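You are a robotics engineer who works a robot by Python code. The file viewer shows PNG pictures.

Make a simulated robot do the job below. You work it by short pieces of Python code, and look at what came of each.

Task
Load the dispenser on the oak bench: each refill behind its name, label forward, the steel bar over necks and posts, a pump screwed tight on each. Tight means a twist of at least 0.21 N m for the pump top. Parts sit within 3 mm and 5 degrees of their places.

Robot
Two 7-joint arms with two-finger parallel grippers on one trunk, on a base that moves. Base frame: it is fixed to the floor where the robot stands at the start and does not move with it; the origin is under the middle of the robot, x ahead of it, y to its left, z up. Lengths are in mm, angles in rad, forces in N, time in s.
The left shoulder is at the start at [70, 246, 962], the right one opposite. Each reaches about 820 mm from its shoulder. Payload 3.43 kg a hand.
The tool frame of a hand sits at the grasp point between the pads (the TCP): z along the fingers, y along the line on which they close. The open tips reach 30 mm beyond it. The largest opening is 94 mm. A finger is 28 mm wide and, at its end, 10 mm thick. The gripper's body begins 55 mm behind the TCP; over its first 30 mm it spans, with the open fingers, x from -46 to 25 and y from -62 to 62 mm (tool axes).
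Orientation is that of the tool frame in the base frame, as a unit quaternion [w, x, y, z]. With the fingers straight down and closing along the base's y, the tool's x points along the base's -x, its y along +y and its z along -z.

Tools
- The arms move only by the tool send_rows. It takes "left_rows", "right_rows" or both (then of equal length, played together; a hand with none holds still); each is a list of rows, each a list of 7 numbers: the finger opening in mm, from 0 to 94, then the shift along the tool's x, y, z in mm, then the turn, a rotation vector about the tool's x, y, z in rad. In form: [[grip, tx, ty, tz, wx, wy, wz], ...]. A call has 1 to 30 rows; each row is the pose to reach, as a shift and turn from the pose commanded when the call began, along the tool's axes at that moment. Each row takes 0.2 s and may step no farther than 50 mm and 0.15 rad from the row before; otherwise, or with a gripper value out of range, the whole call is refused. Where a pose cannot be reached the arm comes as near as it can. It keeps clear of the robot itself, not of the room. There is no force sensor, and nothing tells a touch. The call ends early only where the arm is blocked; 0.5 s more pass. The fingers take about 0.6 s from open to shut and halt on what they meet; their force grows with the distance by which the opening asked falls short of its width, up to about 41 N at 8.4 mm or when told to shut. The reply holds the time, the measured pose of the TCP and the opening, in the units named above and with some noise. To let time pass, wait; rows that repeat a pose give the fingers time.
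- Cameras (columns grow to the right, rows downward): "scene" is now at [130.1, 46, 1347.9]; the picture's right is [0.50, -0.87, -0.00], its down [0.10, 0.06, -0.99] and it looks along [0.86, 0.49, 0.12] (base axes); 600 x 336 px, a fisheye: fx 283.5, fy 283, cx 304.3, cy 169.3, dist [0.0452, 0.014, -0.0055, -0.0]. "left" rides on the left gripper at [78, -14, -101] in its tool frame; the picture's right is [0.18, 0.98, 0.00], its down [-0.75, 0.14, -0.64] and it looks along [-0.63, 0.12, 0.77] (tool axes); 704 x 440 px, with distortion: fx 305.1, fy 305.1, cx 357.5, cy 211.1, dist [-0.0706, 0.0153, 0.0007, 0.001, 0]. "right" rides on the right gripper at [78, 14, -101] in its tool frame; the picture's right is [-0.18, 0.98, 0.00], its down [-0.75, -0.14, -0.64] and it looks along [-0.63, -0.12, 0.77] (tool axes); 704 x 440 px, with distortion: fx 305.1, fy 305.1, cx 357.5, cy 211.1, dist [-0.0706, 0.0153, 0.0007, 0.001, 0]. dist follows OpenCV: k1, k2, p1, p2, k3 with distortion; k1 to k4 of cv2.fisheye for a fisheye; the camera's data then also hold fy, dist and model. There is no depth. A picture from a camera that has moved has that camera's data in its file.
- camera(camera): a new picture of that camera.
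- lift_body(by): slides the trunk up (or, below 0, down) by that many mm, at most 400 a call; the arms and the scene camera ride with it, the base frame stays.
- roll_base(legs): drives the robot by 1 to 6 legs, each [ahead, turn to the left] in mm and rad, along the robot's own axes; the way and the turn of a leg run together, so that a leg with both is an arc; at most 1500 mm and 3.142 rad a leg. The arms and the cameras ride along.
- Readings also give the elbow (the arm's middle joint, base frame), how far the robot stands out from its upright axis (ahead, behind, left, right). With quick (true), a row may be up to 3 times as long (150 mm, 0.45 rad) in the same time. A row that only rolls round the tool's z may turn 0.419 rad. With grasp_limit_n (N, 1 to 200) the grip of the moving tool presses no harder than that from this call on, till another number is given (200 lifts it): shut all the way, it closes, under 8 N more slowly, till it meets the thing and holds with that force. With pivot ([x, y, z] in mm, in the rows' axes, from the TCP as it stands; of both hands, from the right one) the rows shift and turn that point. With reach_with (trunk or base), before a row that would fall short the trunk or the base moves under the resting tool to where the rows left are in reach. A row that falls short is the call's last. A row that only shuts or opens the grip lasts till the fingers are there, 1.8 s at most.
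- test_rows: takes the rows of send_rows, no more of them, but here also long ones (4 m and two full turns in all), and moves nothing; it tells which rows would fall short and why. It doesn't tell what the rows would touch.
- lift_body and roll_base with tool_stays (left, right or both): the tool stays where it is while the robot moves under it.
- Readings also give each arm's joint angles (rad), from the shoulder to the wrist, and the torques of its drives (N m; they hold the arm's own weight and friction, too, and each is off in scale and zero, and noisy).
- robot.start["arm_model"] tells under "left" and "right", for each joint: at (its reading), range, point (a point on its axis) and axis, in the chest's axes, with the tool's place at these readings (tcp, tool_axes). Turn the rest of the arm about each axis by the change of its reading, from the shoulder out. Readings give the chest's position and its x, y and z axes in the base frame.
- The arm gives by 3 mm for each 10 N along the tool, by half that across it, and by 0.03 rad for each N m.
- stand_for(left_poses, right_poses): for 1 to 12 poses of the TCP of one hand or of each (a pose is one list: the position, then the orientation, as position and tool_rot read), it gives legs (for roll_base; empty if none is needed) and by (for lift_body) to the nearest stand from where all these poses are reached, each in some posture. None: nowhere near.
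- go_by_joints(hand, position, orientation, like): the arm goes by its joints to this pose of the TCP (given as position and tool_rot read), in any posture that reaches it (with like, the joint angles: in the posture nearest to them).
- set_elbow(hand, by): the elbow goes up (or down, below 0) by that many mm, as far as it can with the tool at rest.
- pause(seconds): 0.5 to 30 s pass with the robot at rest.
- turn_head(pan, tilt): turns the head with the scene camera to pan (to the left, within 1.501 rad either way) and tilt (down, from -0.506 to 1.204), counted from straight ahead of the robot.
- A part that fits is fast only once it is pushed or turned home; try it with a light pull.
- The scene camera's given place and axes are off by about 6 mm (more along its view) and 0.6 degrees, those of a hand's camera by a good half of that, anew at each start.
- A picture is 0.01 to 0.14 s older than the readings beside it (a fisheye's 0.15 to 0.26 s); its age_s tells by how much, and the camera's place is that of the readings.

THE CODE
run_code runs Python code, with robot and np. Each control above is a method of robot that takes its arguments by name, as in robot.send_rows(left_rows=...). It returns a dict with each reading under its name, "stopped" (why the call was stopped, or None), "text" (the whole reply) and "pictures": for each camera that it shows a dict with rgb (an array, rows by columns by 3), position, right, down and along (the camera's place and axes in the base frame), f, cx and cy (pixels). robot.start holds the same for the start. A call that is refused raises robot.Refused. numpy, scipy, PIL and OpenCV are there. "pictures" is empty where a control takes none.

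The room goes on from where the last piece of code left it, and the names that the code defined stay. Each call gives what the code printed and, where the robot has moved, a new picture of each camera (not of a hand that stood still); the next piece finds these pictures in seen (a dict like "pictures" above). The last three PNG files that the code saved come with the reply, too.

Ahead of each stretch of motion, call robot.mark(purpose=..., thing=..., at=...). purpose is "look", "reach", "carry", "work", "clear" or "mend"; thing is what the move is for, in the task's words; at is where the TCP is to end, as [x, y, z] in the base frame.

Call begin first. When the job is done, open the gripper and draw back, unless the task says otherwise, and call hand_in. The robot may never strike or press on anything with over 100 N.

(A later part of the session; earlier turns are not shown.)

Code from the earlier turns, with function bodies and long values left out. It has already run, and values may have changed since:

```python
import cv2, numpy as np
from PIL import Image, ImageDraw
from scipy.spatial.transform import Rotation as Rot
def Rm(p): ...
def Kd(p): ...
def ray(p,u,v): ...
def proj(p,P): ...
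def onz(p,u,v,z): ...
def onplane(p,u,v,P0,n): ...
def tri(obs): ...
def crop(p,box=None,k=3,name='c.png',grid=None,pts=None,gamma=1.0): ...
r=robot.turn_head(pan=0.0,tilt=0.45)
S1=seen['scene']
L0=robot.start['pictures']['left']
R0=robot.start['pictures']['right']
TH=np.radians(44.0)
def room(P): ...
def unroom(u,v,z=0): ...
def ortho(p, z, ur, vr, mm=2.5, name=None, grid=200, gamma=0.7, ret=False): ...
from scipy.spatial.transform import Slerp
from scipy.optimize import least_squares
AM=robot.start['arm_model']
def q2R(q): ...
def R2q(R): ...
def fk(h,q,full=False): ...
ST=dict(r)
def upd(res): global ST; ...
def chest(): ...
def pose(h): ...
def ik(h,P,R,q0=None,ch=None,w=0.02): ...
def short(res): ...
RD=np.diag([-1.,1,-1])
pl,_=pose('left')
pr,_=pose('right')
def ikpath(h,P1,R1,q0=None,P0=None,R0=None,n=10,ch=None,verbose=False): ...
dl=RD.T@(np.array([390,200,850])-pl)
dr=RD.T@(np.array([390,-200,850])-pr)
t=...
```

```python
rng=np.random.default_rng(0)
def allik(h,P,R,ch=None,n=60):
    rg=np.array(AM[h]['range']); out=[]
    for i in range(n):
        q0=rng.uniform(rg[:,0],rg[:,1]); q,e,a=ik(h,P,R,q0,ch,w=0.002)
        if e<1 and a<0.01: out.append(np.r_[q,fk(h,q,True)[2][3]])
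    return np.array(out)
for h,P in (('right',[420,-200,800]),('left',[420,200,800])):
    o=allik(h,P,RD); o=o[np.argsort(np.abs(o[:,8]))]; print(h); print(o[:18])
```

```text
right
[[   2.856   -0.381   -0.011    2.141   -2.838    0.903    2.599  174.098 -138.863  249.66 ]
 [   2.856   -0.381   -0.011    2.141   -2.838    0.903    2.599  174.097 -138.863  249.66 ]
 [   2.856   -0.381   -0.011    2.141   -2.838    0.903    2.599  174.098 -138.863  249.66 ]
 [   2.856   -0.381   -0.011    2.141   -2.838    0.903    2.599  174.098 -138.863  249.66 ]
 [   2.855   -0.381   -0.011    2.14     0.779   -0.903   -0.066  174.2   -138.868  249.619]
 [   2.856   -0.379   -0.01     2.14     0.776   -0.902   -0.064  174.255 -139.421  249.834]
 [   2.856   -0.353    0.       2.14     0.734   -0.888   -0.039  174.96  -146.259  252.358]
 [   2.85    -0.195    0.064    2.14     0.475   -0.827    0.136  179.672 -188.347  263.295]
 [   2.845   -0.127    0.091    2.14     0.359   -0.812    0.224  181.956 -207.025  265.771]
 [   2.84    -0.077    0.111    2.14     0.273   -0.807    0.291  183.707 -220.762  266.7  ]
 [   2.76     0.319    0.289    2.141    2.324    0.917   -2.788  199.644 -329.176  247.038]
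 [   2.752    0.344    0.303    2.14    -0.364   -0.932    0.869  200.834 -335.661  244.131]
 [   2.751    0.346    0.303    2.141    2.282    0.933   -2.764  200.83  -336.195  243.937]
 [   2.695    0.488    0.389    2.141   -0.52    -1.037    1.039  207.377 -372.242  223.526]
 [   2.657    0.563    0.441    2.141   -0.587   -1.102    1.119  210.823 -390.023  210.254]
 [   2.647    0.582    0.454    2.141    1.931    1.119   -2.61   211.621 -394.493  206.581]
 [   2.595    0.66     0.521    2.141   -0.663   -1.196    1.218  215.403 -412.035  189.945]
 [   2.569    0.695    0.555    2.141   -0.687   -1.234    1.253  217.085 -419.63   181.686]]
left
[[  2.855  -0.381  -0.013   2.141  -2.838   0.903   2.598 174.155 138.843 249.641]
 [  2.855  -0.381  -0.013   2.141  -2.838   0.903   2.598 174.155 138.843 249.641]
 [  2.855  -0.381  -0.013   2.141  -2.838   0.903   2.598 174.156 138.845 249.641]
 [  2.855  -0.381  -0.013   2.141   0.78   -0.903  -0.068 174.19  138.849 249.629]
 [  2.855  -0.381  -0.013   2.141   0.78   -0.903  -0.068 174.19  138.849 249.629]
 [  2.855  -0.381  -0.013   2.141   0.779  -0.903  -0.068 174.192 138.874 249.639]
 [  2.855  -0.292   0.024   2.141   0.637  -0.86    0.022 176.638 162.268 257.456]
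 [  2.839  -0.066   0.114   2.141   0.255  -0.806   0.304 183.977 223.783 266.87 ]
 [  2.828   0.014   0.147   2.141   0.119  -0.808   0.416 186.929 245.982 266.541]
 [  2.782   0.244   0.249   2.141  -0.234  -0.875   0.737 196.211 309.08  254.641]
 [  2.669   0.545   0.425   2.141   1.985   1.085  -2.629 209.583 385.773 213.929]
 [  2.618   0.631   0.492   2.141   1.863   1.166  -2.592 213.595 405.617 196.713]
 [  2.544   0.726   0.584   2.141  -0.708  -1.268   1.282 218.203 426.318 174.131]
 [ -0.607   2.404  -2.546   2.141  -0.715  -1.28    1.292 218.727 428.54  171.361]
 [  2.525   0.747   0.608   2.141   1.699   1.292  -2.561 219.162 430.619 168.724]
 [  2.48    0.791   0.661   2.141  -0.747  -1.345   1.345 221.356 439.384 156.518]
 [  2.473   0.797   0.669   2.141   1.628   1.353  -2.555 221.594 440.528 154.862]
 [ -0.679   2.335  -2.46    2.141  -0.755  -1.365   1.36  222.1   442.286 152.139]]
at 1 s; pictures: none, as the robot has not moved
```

```python
for h in('left','right'):
    p,R=pose(h); print(h,*ikpath(h,p-[0,0,200],R,verbose=True,n=5))
```

```text
1 [ 2.869  0.171  0.235  1.481  0.3   -1.722  0.744] 0.0 0.0 [174.732 288.753 268.232]
2 [ 2.851  0.18   0.225  1.579  0.224 -1.574  0.695] 0.0 0.0 [179.37  291.647 265.894]
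3 [ 2.819  0.185  0.214  1.658  0.155 -1.435  0.654] 0.0 0.0 [187.818 293.177 261.987]
4 [ 2.774  0.184  0.204  1.721  0.091 -1.301  0.617] 0.0 0.0 [199.722 293.388 256.256]
5 [ 2.715  0.179  0.193  1.767  0.033 -1.173  0.585] 0.0 0.0 [214.665 292.343 248.313]
left [ 2.715  0.179  0.193  1.767  0.033 -1.173  0.585] 0.00579525852249945 [ 215.415  292.143 1209.87 ]
1 [2.353 0.199 0.909 0.773 1.547 2.33  2.707] 0.0 0.0 [ 287.29  -280.723  190.46 ]
2 [2.324 0.296 0.973 0.959 1.569 2.173 2.89 ] 0.0 0.0 [ 288.455 -307.428  182.247]
3 [2.426 0.241 0.681 1.091 1.949 1.892 2.982] 0.1 0.001 [ 274.546 -297.39   200.575]
4 [2.496 0.121 0.417 1.194 2.297 1.661 2.982] 0.0 0.0 [ 265.229 -269.474  214.552]
5 [2.498 0.042 0.289 1.271 2.49  1.5   2.982] 0.0 0.0 [ 266.313 -250.115  214.78 ]
right [2.498 0.042 0.289 1.271 2.49  1.5   2.982] 0.07994780823055894 [ 267.056 -250.315 1176.327]
at 1 s; pictures: none, as the robot has not moved
```

```python
robot.mark(purpose="reach",thing="oak bench (hands tucked for the doorway)",at=[425,-200,1005])
r=upd(robot.lift_body(by=200,tool_stays='both')); short(r)
r=upd(robot.go_by_joints(hand='right',position=[425,-200,1005],orientation=[0,0,1,0],like=[2.83,0.0,0.14,2.12,0.12,-0.81,0.42])); short(r)
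p,R=pose('left'); d=R.T@(np.array([425,200,1005])-p)
r=upd(robot.send_rows(left_rows=[[94,*(d*k/3),0,0,0] for k in range(1,4)])); short(r)
```

```text
t 3.4 stopped: None
  left [505.4, 223.4, 1062.4] [-0.001, 0.0, 1.0, 0.0] g 94.1 q [2.836, 0.182, 0.22, 1.613, 0.194, -1.513, 0.675] el [181.6, 290.8, 1322.4]
  right [584.6, -168.2, 1111.5] [0.0, 0.0, 1.0, 0.0] g 94.0 q [2.307, 0.325, 0.984, 1.016, 1.578, 2.115, 2.948] el [291.7, -312.2, 1236.4]
  base [3.8, -4.6, 0.001] chest [0.2, -0.3, 1060.1] out [632.0, 272.0, 354.0, 395.0]
t 7.7 stopped: None
  left [504.1, 222.9, 1062.4] [-0.001, 0.0, 1.0, 0.0] g 94.1 q [2.834, 0.182, 0.22, 1.616, 0.19, -1.504, 0.672] el [183.7, 291.2, 1325.3]
  right [425.4, -201.1, 1004.4] [0.001, -0.002, 1.0, 0.001] g 94.0 q [2.957, 0.36, 0.333, 2.033, -0.098, -1.278, 0.862] el [146.6, -338.0, 1326.3]
  base [3.8, -4.6, 0.001] chest [-0.1, -0.8, 1060.6] out [564.0, 272.0, 354.0, 408.0]
t 8.9 stopped: None
  left [424.6, 198.2, 1003.9] [0.0, 0.0, 1.0, 0.001] g 94.1 q [2.962, 0.33, 0.319, 2.03, -0.07, -1.265, 0.838] el [148.7, 330.2, 1330.5]
  right [425.6, -201.2, 1004.5] [0.001, -0.002, 1.0, 0.001] g 94.0 q [2.957, 0.36, 0.335, 2.03, -0.096, -1.281, 0.862] el [146.6, -338.0, 1326.3]
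  base [3.8, -4.6, 0.001] chest [-0.2, -1.1, 1060.1] out [485.0, 272.0, 398.0, 408.0]
at 9 s; pictures: scene, right, left
```

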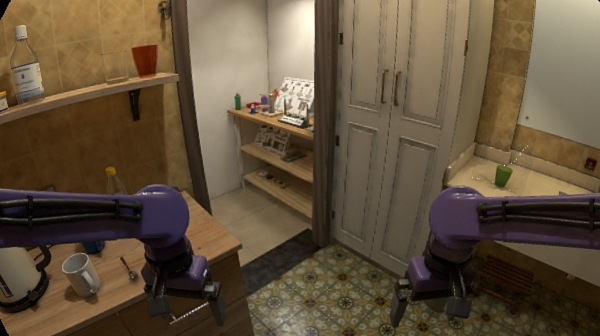

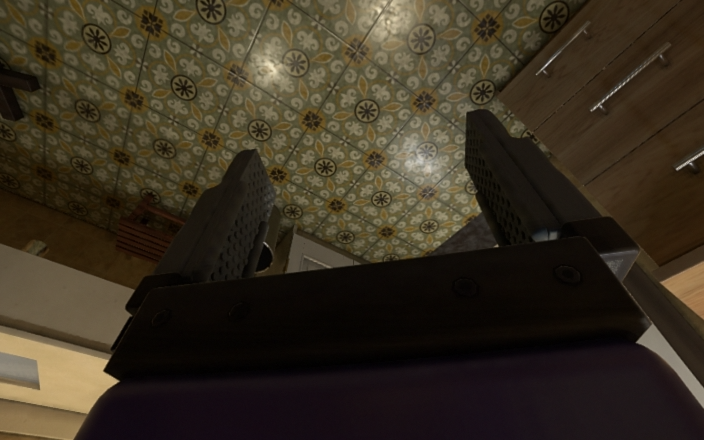

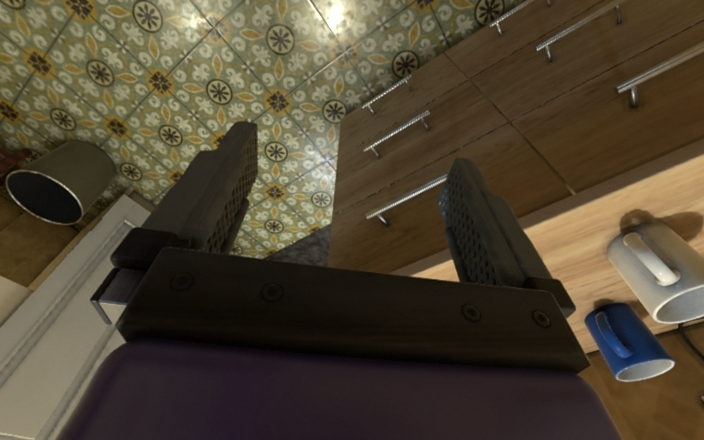

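```python
r=upd(robot.lift_body(by=100,tool_stays='both')); short(r); print(r['text'][-400:])
```

```text
t 10.8 stopped: None
  left [425.5, 198.7, 1002.3] [-0.001, 0.0, 1.0, 0.0] g 94.1 q [2.765, 0.288, 0.278, 2.117, -0.278, -0.923, 0.794] el [198.9, 322.1, 1409.4]
  right [424.8, -200.1, 1004.0] [0.001, -0.002, 1.0, 0.001] g 94.0 q [2.768, 0.305, 0.286, 2.121, -0.3, -0.934, 0.813] el [199.8, -326.9, 1407.1]
  base [3.8, -4.6, 0.001] chest [-0.1, -0.1, 1158.3] out [486.0, 272.0, 386.0, 391.0]
286, 2.121, -0.3, -0.934, 0.813]
right_joint torques: [12.22, -0.58, 2.79, -4.28, -0.18, 0.05, 0.01]
right_elbow: [199.8, -326.9, 1407.1]
trunk travel left (down, up): [-741.0, 99.0]
robot x, y, heading: [3.8, -4.6, 0.001]
stands out: [486.0, 272.0, 386.0, 391.0]
chest position: [-0.1, -0.1, 1158.3]
chest axes: [[1.0, 0.0, -0.0002], [0.0, 1.0, 0.0], [0.0002, 0.0, 1.0]]
head pan, tilt: [0.0, 0.449]
at 11 s; pictures: scene
```

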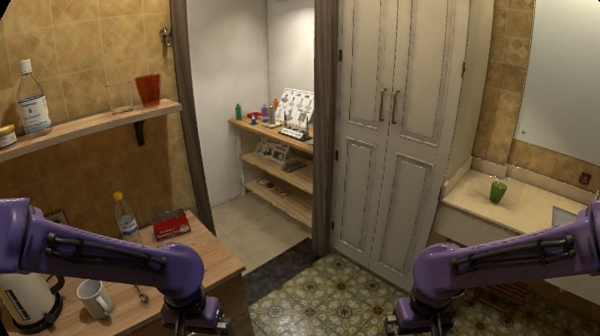

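```python
r=upd(robot.set_elbow(hand='left',by=20)); short(r)
r=upd(robot.set_elbow(hand='right',by=22)); short(r)
```

```text
t 12.0 stopped: None
  left [425.5, 198.9, 1002.7] [-0.001, 0.0, 1.0, -0.001] g 94.1 q [2.815, 0.061, 0.169, 2.117, 0.049, -0.833, 0.487] el [192.5, 258.2, 1424.4]
  right [424.8, -201.0, 1004.5] [0.001, -0.002, 1.0, 0.0] g 94.0 q [2.765, 0.305, 0.284, 2.121, -0.304, -0.929, 0.813] el [196.8, -325.6, 1410.5]
  base [3.8, -4.6, 0.001] chest [-0.2, 0.5, 1160.8] out [484.0, 272.0, 313.0, 391.0]
t 13.2 stopped: None
  left [425.4, 198.7, 1002.8] [-0.001, 0.0, 1.0, 0.0] g 94.1 q [2.813, 0.061, 0.169, 2.117, 0.049, -0.834, 0.487] el [192.5, 258.2, 1424.4]
  right [424.9, -201.2, 1004.6] [0.001, -0.002, 1.0, 0.001] g 94.0 q [2.826, 0.038, 0.159, 2.121, 0.086, -0.831, 0.452] el [186.2, -253.0, 1427.7]
  base [3.8, -4.6, 0.001] chest [-0.3, 0.2, 1161.0] out [481.0, 272.0, 313.0, 309.0]
at 13 s; pictures: scene
```

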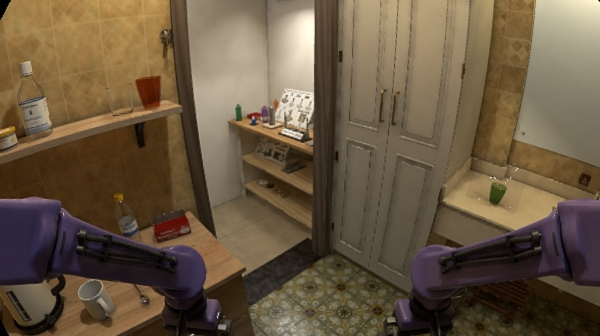

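```python
S2=seen['scene']
robot.mark(purpose="reach",thing="oak bench (drive to the doorway)",at=[*unroom(470+425,-890-200)[:2],1005])
r=upd(robot.roll_base(legs=[[230,-0.803],[284,0],[400*np.pi/2,np.pi/2]])); short(r)
b=r['robot x, y, heading']; print(room(b[:2]),np.degrees(b[2]-TH))
```

```text
t 21.4 stopped: None
  left [1163.5, 80.4, 1003.0] [-0.001, -0.331, 0.944, 0.0] g 94.1 q [2.815, 0.059, 0.169, 2.117, 0.051, -0.836, 0.489] el [945.4, -19.0, 1425.2]
  right [1414.1, -230.1, 1004.4] [0.0, -0.333, 0.943, 0.001] g 94.0 q [2.827, 0.04, 0.157, 2.121, 0.086, -0.834, 0.452] el [1259.4, -420.1, 1426.6]
  base [953.6, -339.8, 0.675] chest [954.6, -340.7, 1160.5] out [482.0, 272.0, 313.0, 309.0]
[ 449.918 -906.858] -5.325348828669428
at 21 s; pictures: scene, right, left
```

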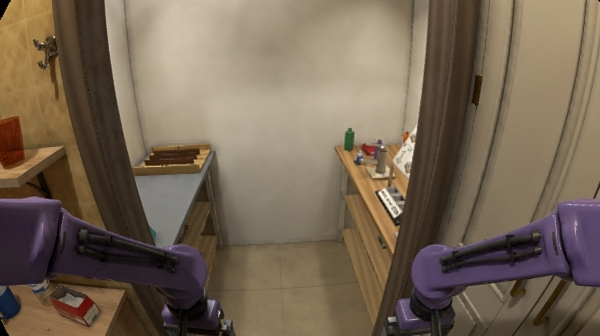

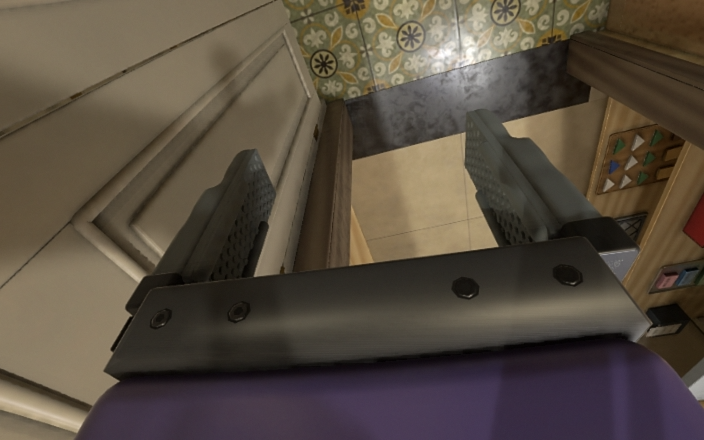

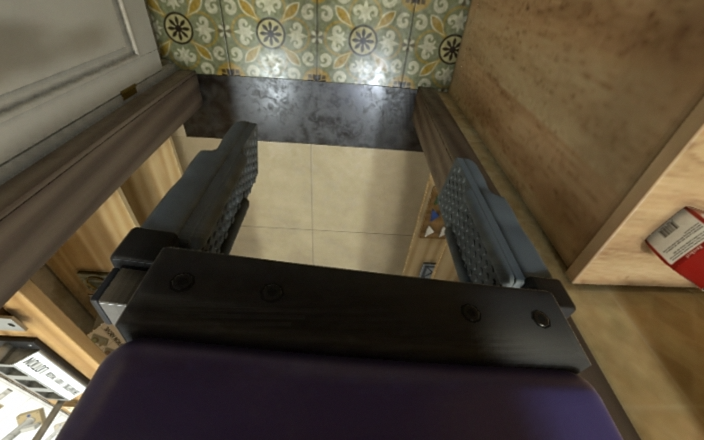

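```python
S3=seen['scene'];L3=seen['left'];R3=seen['right']
ortho(L3,0,(600,2600),(-1800,0),2,'a.png',grid=100)
ortho(R3,0,(600,2600),(-1800,0),2,'b.png',grid=100)
crop(S3,(100,100,460,336),5,'c.png',grid=20)
```

```text
at 21 s; pictures: a.png, b.png, c.png
```

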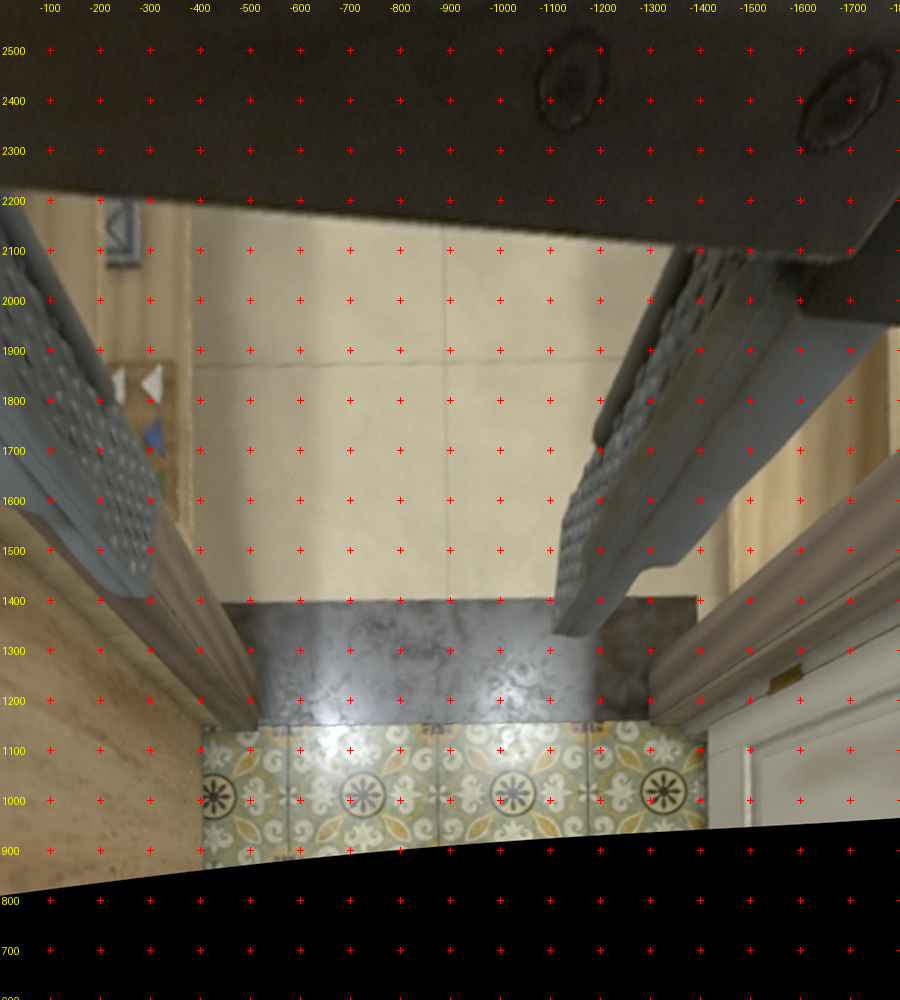

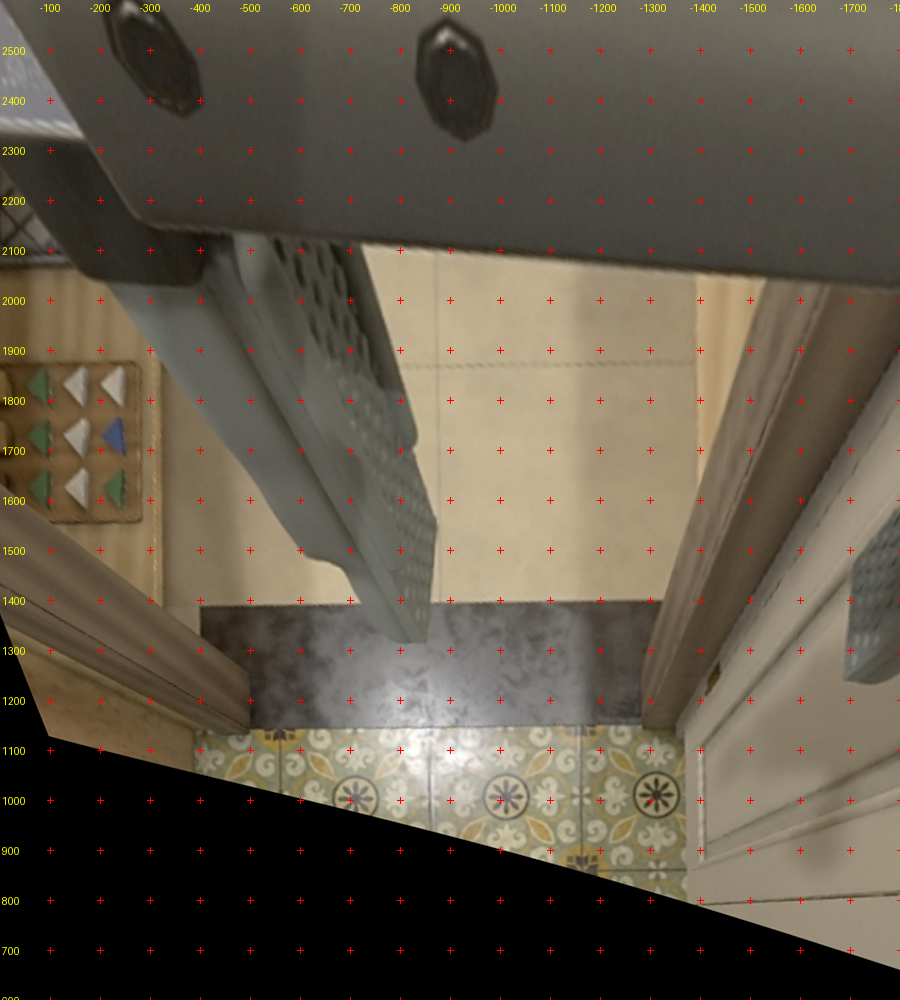

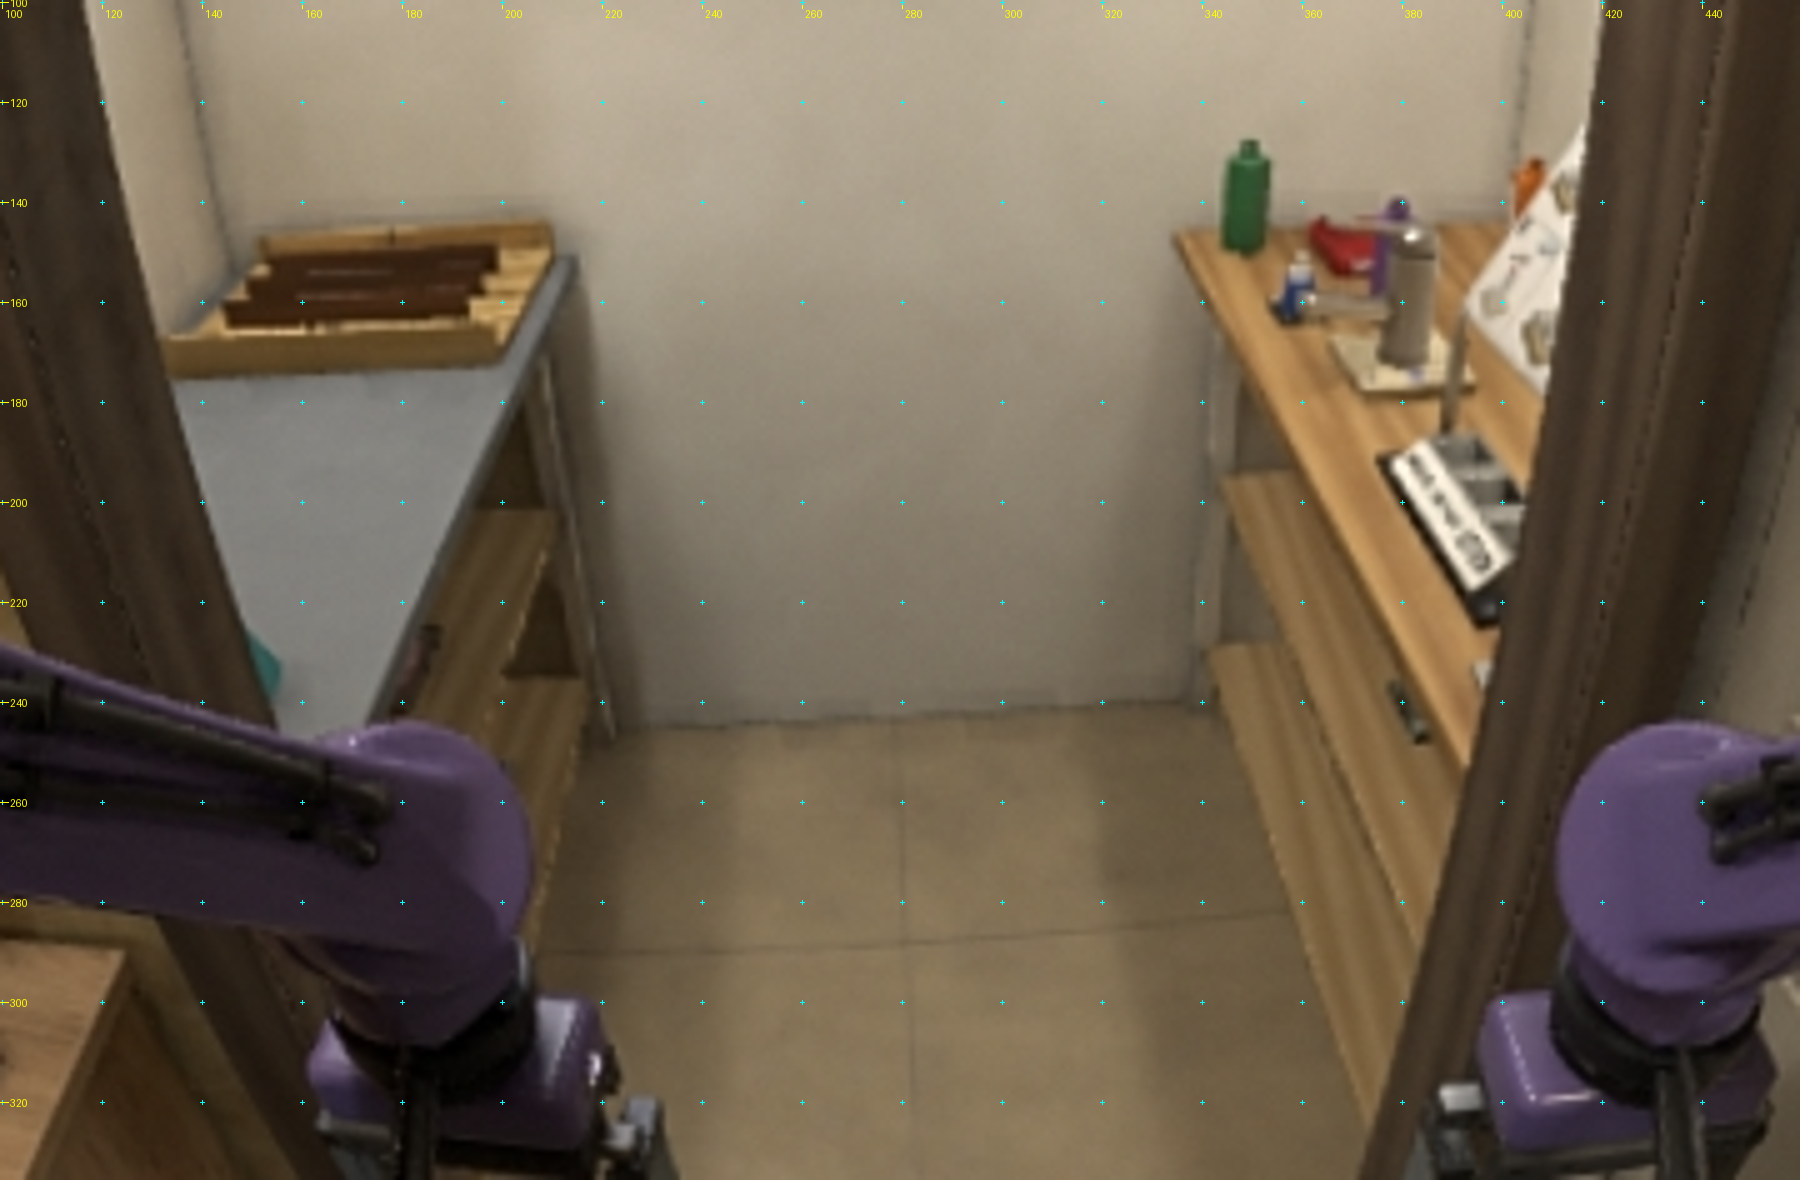

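```python
def rt(obs):
    X,e=tri(obs); return np.r_[room(X),X[2]],e
print('bench corner',*rt([(S3,334.5,146.5),(S1,226,100)]))
print('green top',*rt([(S3,349.3,127.5),(S1,237,82.5)]))
print('purple top',*rt([(S3,379.3,139),(S1,263.8,83)]))
print('orange top',*rt([(S3,406.5,131),(S1,275.3,78.5)]))
print('disp L corner',*rt([(S3,375,191),(S1,278,108)]))
print('disp R corner',*rt([(S3,396,224),(S1,303.5,113.5)]))
for z in (800,850):
  print(z,[room(onz(S3,u,v,z)) for u,v in[(334.5,146.5),(394,253),(215,151),(173,243)]])
print([room(onz(S3,u,v,0)) for u,v in[(222,247),(340,242),(230,244),(330,239.5)]])
crop(S2,(200,70,330,220),8,'a.png',grid=10)
crop(L3,(0,260,180,440),5,'b.png',grid=20)
```

```text
bench corner [ 2329.412 -1289.372   805.621] [array([0.4, 0.8]), array([-0.4, -0.5])]
green top [ 2242.954 -1361.555   961.372] [array([0.6, 1.3]), array([-0.6, -0.8])]
purple top [ 2022.056 -1483.499   960.768] [array([0.9, 1.6]), array([-0.8, -0.9])]
orange top [ 2162.765 -1716.549   961.186] [array([0.7, 1.3]), array([-0.7, -0.8])]
disp L corner [ 1700.706 -1368.009   817.902] [array([1.1, 1.6]), array([-1. , -0.8])]
disp R corner [ 1433.567 -1370.5     821.999] [array([1.1, 1.3]), array([-0.9, -0.6])]
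800 [array([ 2357.759, -1292.414]), array([ 1302.534, -1312.511]), array([2359.31, -486.26]), array([1419.983, -492.282])]
850 [array([ 2230.527, -1265.647]), array([ 1251.602, -1284.292]), array([2231.965, -517.783]), array([1360.558, -523.371])]
[array([2316.964, -426.968]), array([ 2308.32 , -1370.144]), array([2351.987, -487.832]), array([ 2348.737, -1295.442])]
at 21 s; pictures: a.png, b.png
```

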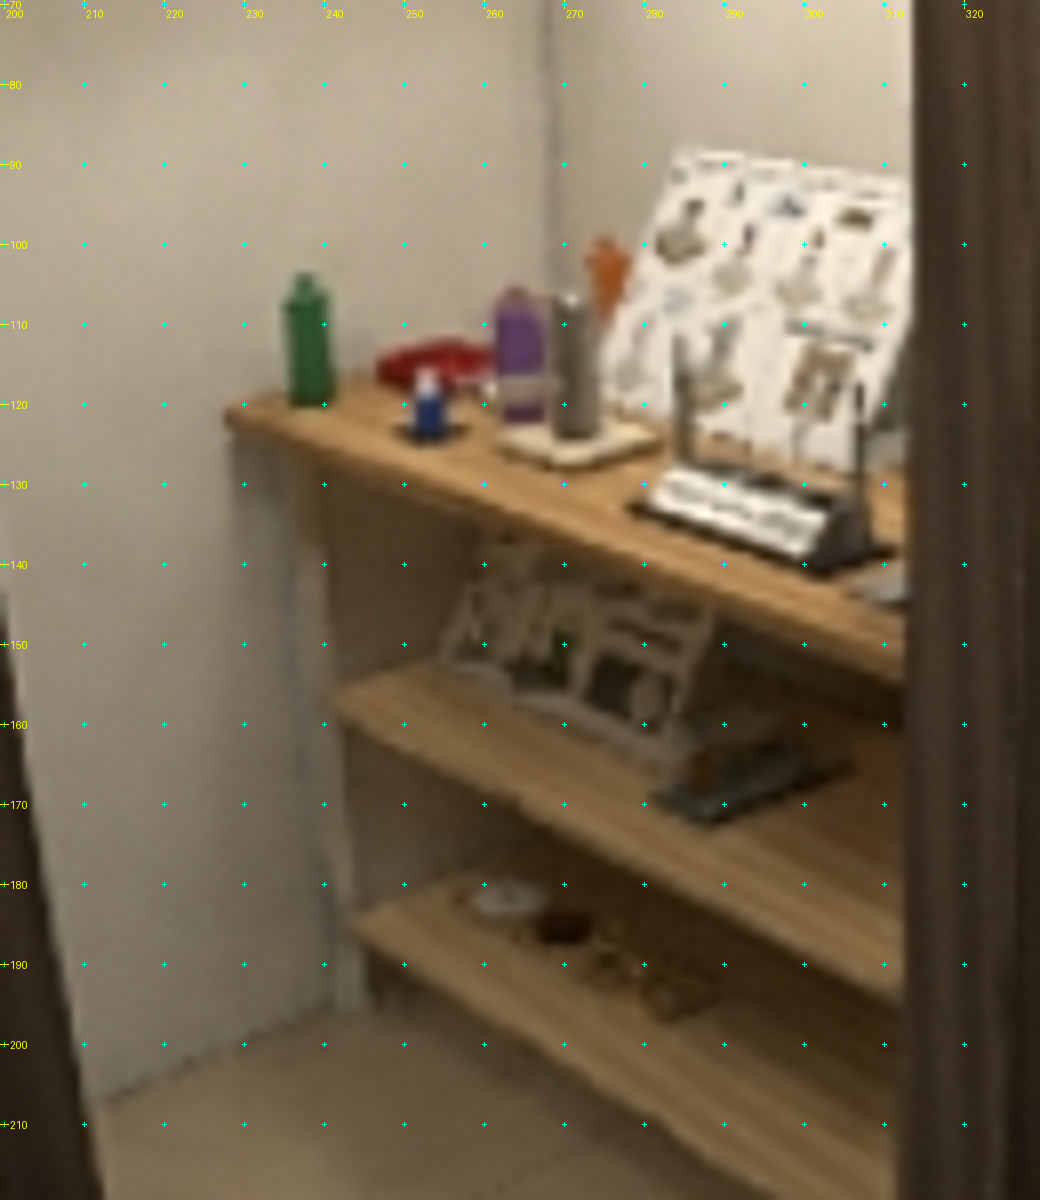

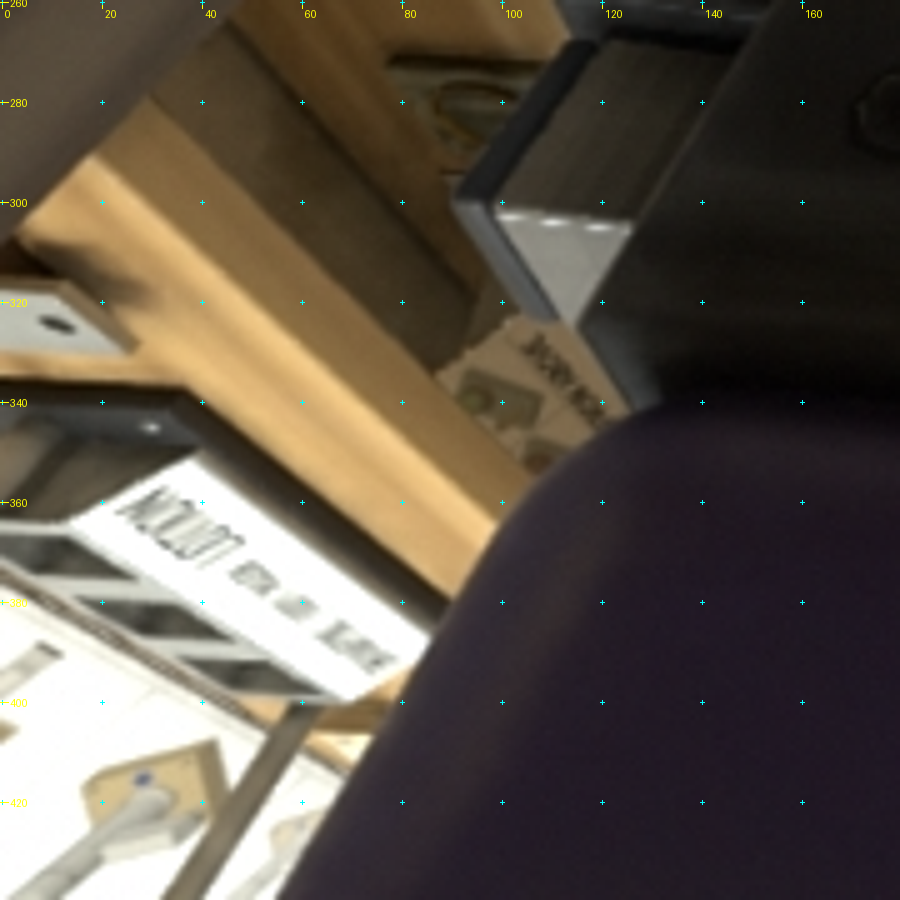

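```python
def base():
    b=ST['robot x, y, heading']; return np.r_[room(b[:2]),np.degrees(b[2]-TH)]
robot.mark(purpose="reach",thing="oak bench (through the doorway)",at=[*unroom(1750+425,-890-200)[:2],1005])
r=upd(robot.roll_base(legs=[[120,0.122]])); print(base(),r['stopped'])
b=base(); vdoor=b[1]+(1200-b[0])*np.tan(np.radians(b[2])); print('v at door',vdoor,'at 1750',b[1]+(1750-b[0])*np.tan(np.radians(b[2])))
```

```text
[ 570.757 -909.558    1.951] None
v at door -888.1204422567323 at 1750 -869.3828770374574
at 23 s; pictures: scene, right, left
```

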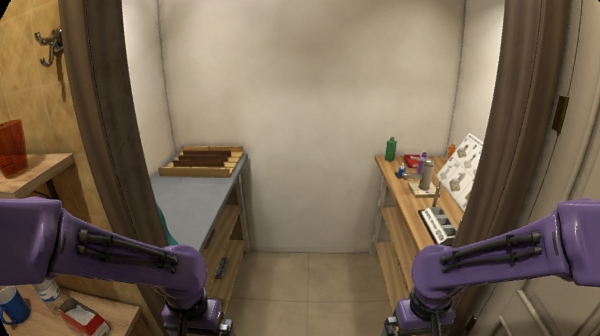

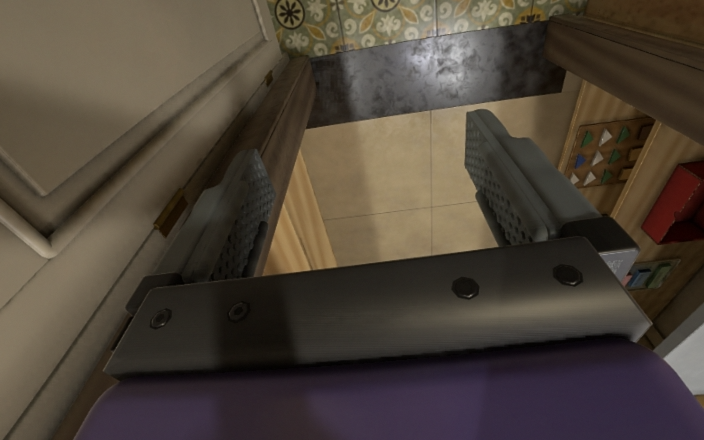

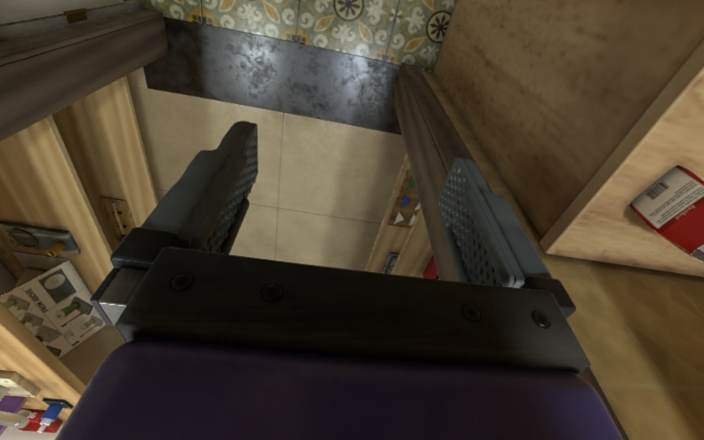

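```python
r=upd(robot.roll_base(legs=[[1130,-0.04]])); print(base(),r['stopped'])
robot.mark(purpose="look",thing="dispenser, refills, bar and pumps on the oak bench",at=r['right_position'])
r=upd(robot.turn_head(pan=-1.45,tilt=0.8)); short(r)
```

```text
[1706.347 -910.457   -1.544] None
t 31.3 stopped: None
  left [2039.4, 965.2, 1003.8] [0.0, -0.36, 0.933, 0.001] g 94.1 q [2.815, 0.061, 0.169, 2.117, 0.051, -0.836, 0.489] el [1825.4, 851.2, 1427.0]
  right [2309.5, 671.5, 1005.1] [0.001, -0.362, 0.932, 0.001] g 94.0 q [2.826, 0.038, 0.159, 2.121, 0.086, -0.834, 0.452] el [2169.3, 472.0, 1427.1]
  base [1859.8, 530.3, 0.741] chest [1859.7, 532.1, 1161.1] out [481.0, 272.0, 313.0, 309.0]
at 31 s; pictures: scene, right, left
```

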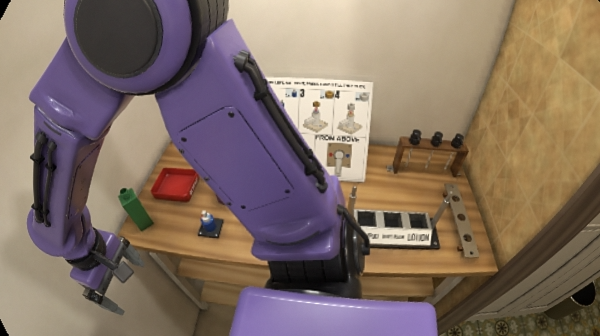

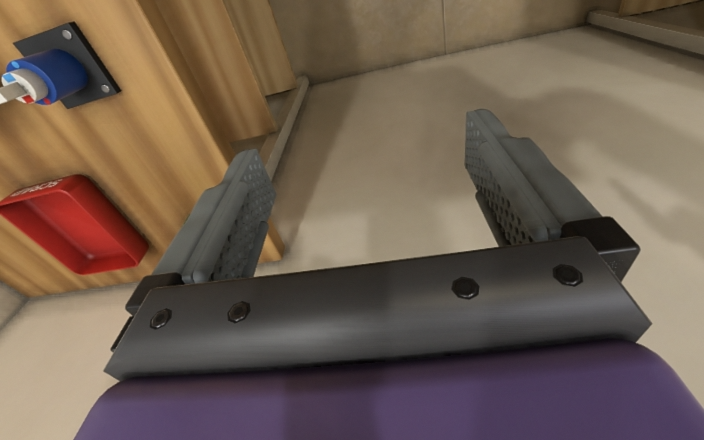

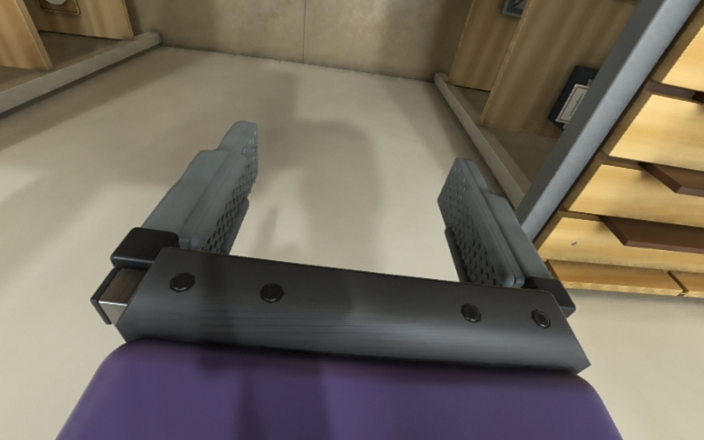

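```python
S4=seen['scene'];L4=seen['left'];R4=seen['right']
print(S4['position'],room(S4['position']))
crop(S4,(260,70,520,290),6,'a.png',grid=20)
ortho(S4,810,(1100,2450),(-1950,-1200),1.2,'b.png',grid=100,gamma=1)
crop(S4,(100,130,260,290),6,'c.png',grid=20)
```

```text
[1961.2  511.5 1459.5] [1766.087 -994.422]
at 31 s; pictures: a.png, b.png, c.png
```

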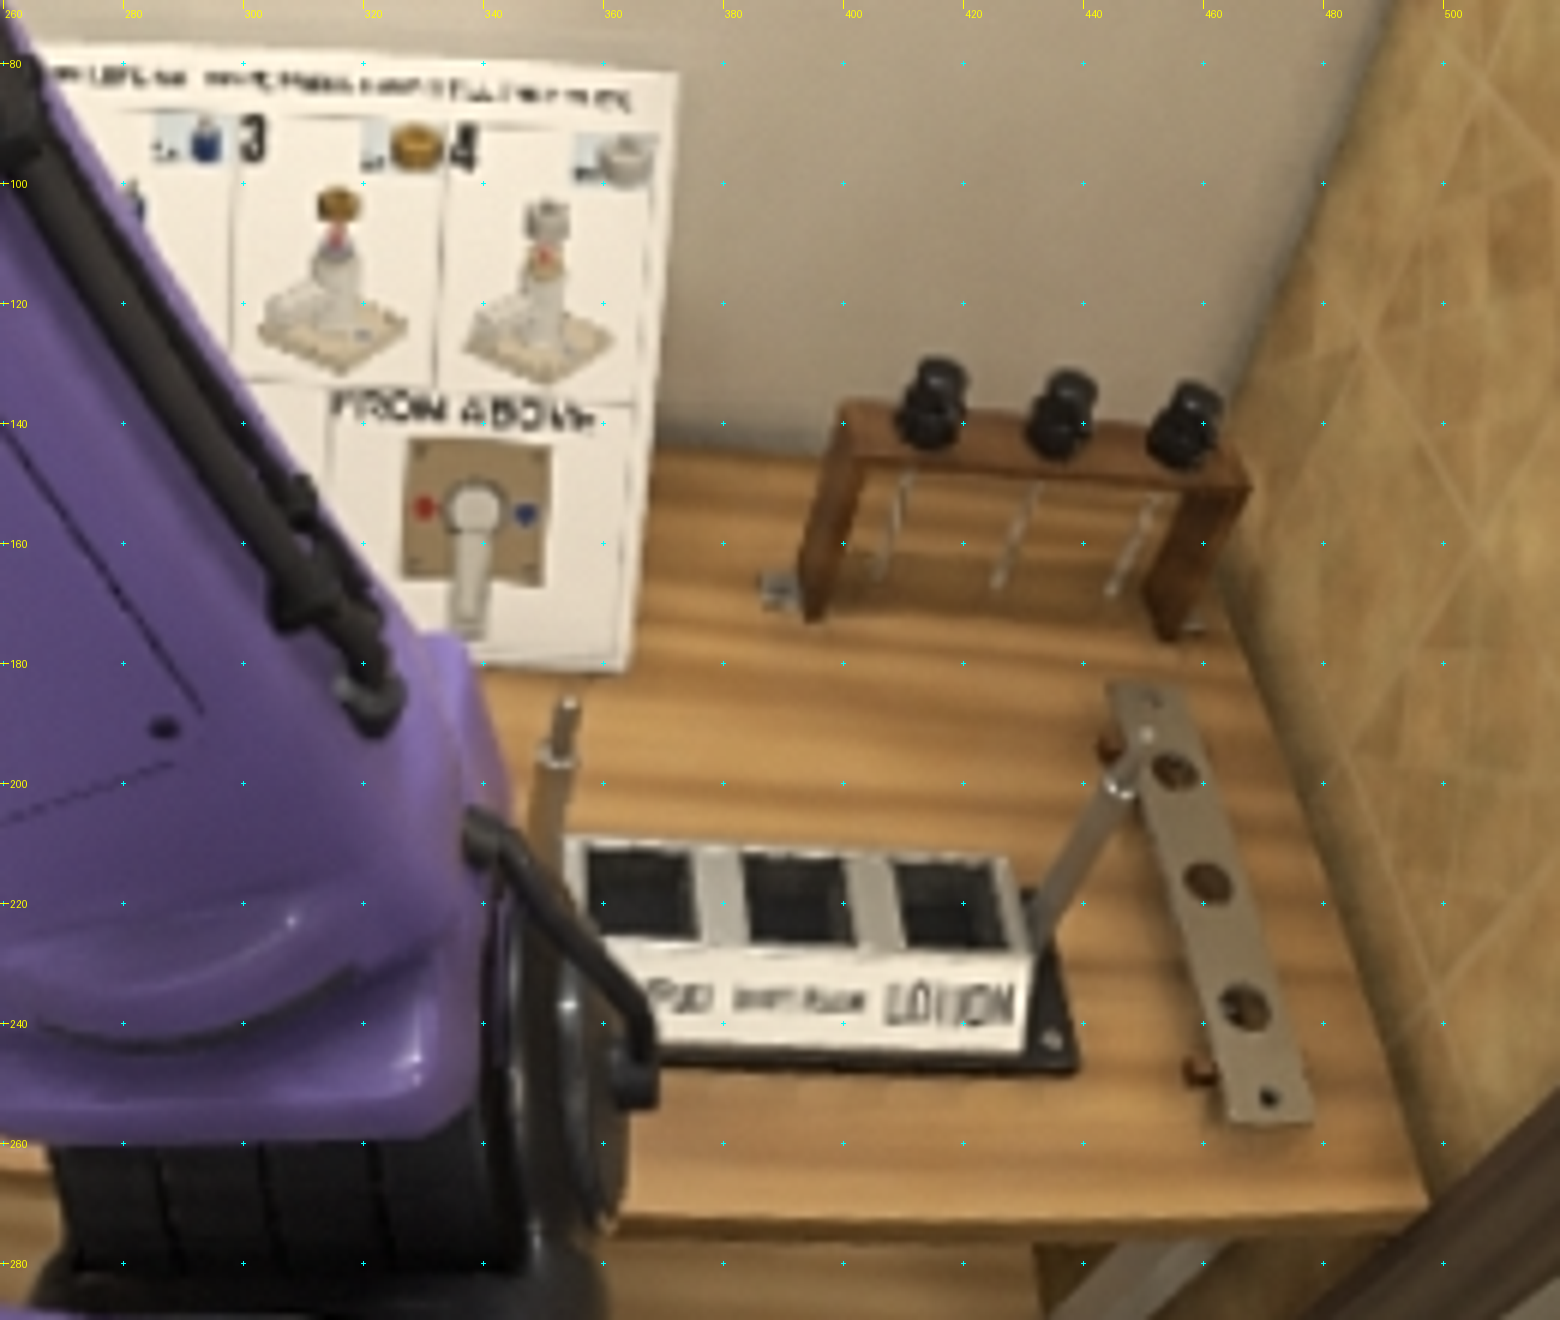

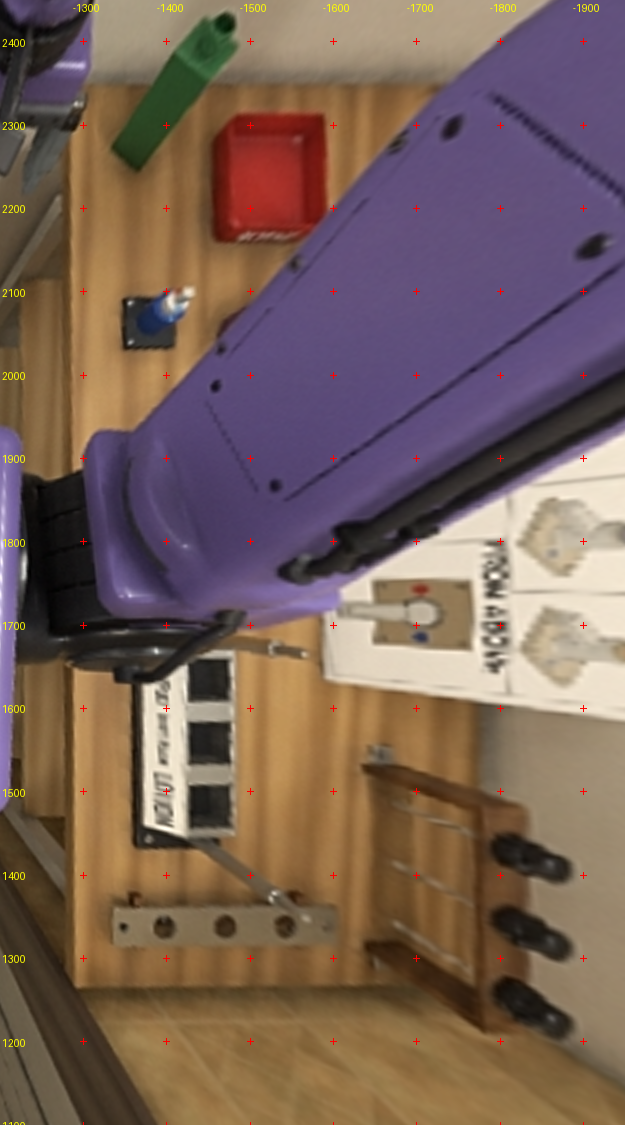

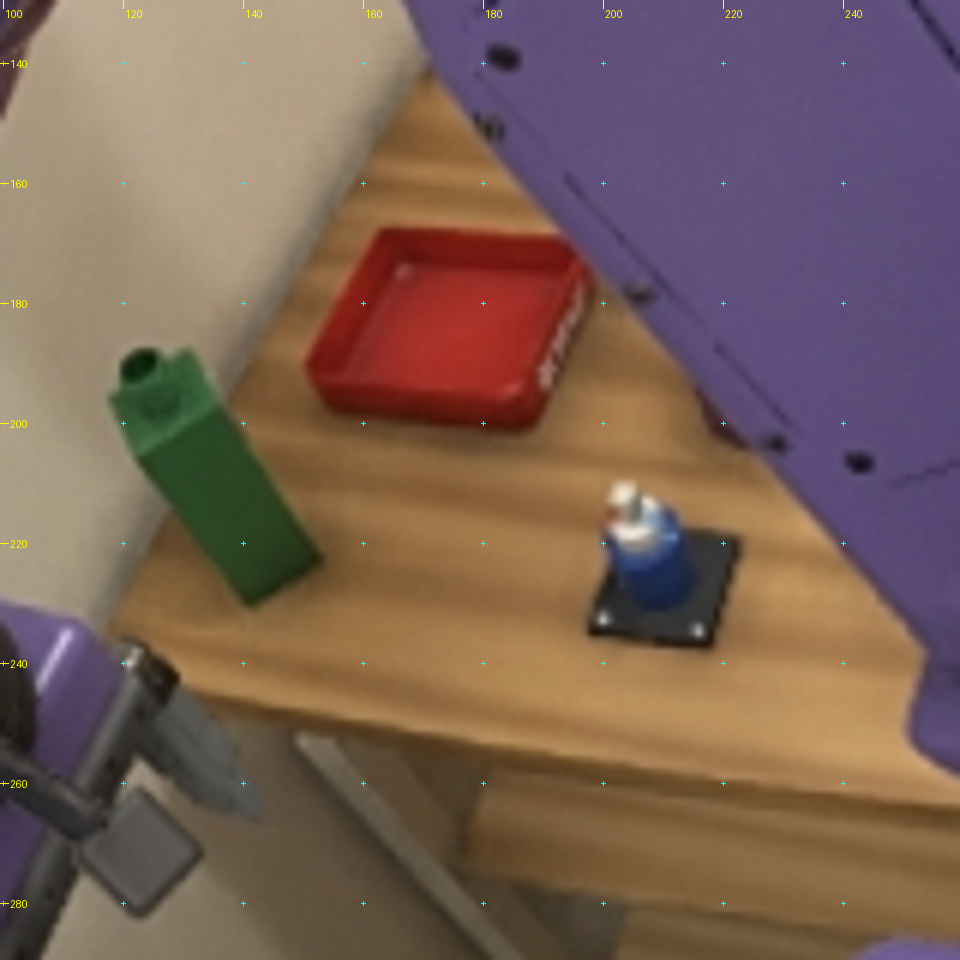

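```python
print('faucet top',*rt([(S3,383,145),(S2,271,106)]))
print('post top',*rt([(S4,354.3,187),(S3,392.5,162)]), *rt([(S4,451,191.5),(S2,307,117)]))
robot.mark(purpose="reach",thing="refills (turn to the oak bench)",at=[*unroom(2190,-1100)[:2],1065])
r=upd(robot.send_rows(left_rows=[[94,0,0,-30,0,0,0],[94,0,0,-60,0,0,0]],right_rows=[[94,0,0,-30,0,0,0],[94,0,0,-60,0,0,0]])); short(r)
r=upd(robot.turn_head(pan=0.0,tilt=0.8))
r=upd(robot.roll_base(legs=[[45,-0.80]])); short(r); print(base())
```

```text
faucet top [ 1876.537 -1445.504   987.763] [array([0.2, 0.5]), array([-0.2, -0.3])]
post top [ 1691.126 -1421.92    977.378] [array([ 0.2, -1.6]), array([-0.7,  0.5])] [ 1451.372 -1426.093   976.459] [array([ 0.6, -1.4]), array([-0.3,  0.4])]
t 32.4 stopped: None
  left [2040.9, 964.7, 1061.7] [0.0, -0.36, 0.933, 0.001] g 94.1 q [2.946, 0.082, 0.185, 2.079, 0.131, -1.042, 0.541] el [1798.8, 831.1, 1438.8]
  right [2307.5, 671.0, 1065.3] [0.002, -0.362, 0.932, 0.001] g 94.0 q [2.96, 0.063, 0.169, 2.08, 0.162, -1.045, 0.508] el [2146.3, 443.2, 1438.3]
  base [1859.8, 530.3, 0.741] chest [1859.7, 532.1, 1161.1] out [482.0, 272.0, 319.0, 313.0]
t 37.3 stopped: None
  left [2335.2, 720.3, 1060.9] [0.0, 0.026, 1.0, 0.0] g 94.1 q [2.948, 0.082, 0.185, 2.079, 0.131, -1.042, 0.539] el [2067.3, 806.2, 1438.1]
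  right [2312.9, 326.5, 1064.5] [0.001, 0.026, 1.0, 0.0] g 94.0 q [2.958, 0.073, 0.176, 2.079, 0.147, -1.047, 0.524] el [2036.9, 278.6, 1440.9]
  base [1899.5, 544.0, -0.055] chest [1899.5, 548.3, 1160.5] out [482.0, 272.0, 319.0, 317.0]
[1744.28  -928.183  -47.151]
at 37 s; pictures: scene, right, left
```

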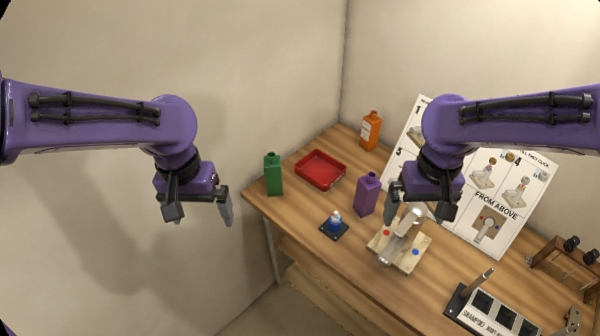

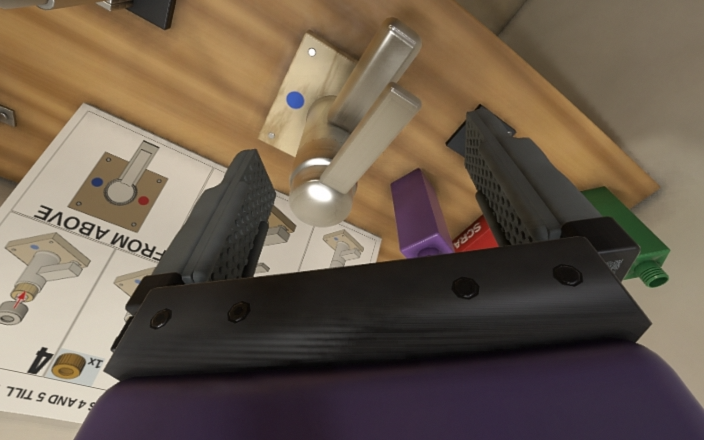

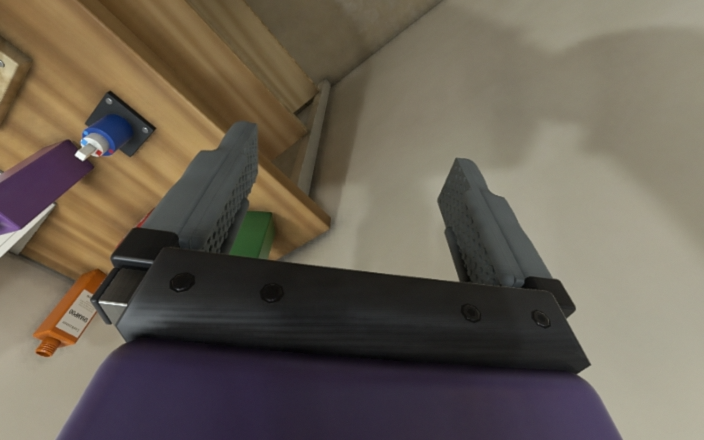

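```python
S5=seen['scene'];L5=seen['left'];R5=seen['right']
crop(S5,(240,95,440,285),7,'a.png',grid=10)
crop(L5,(0,120,300,380),5,'b.png',grid=20)
crop(R5,(370,150,704,310),5,'c.png',grid=20)
```

```text
at 37 s; pictures: a.png, b.png, c.png
```

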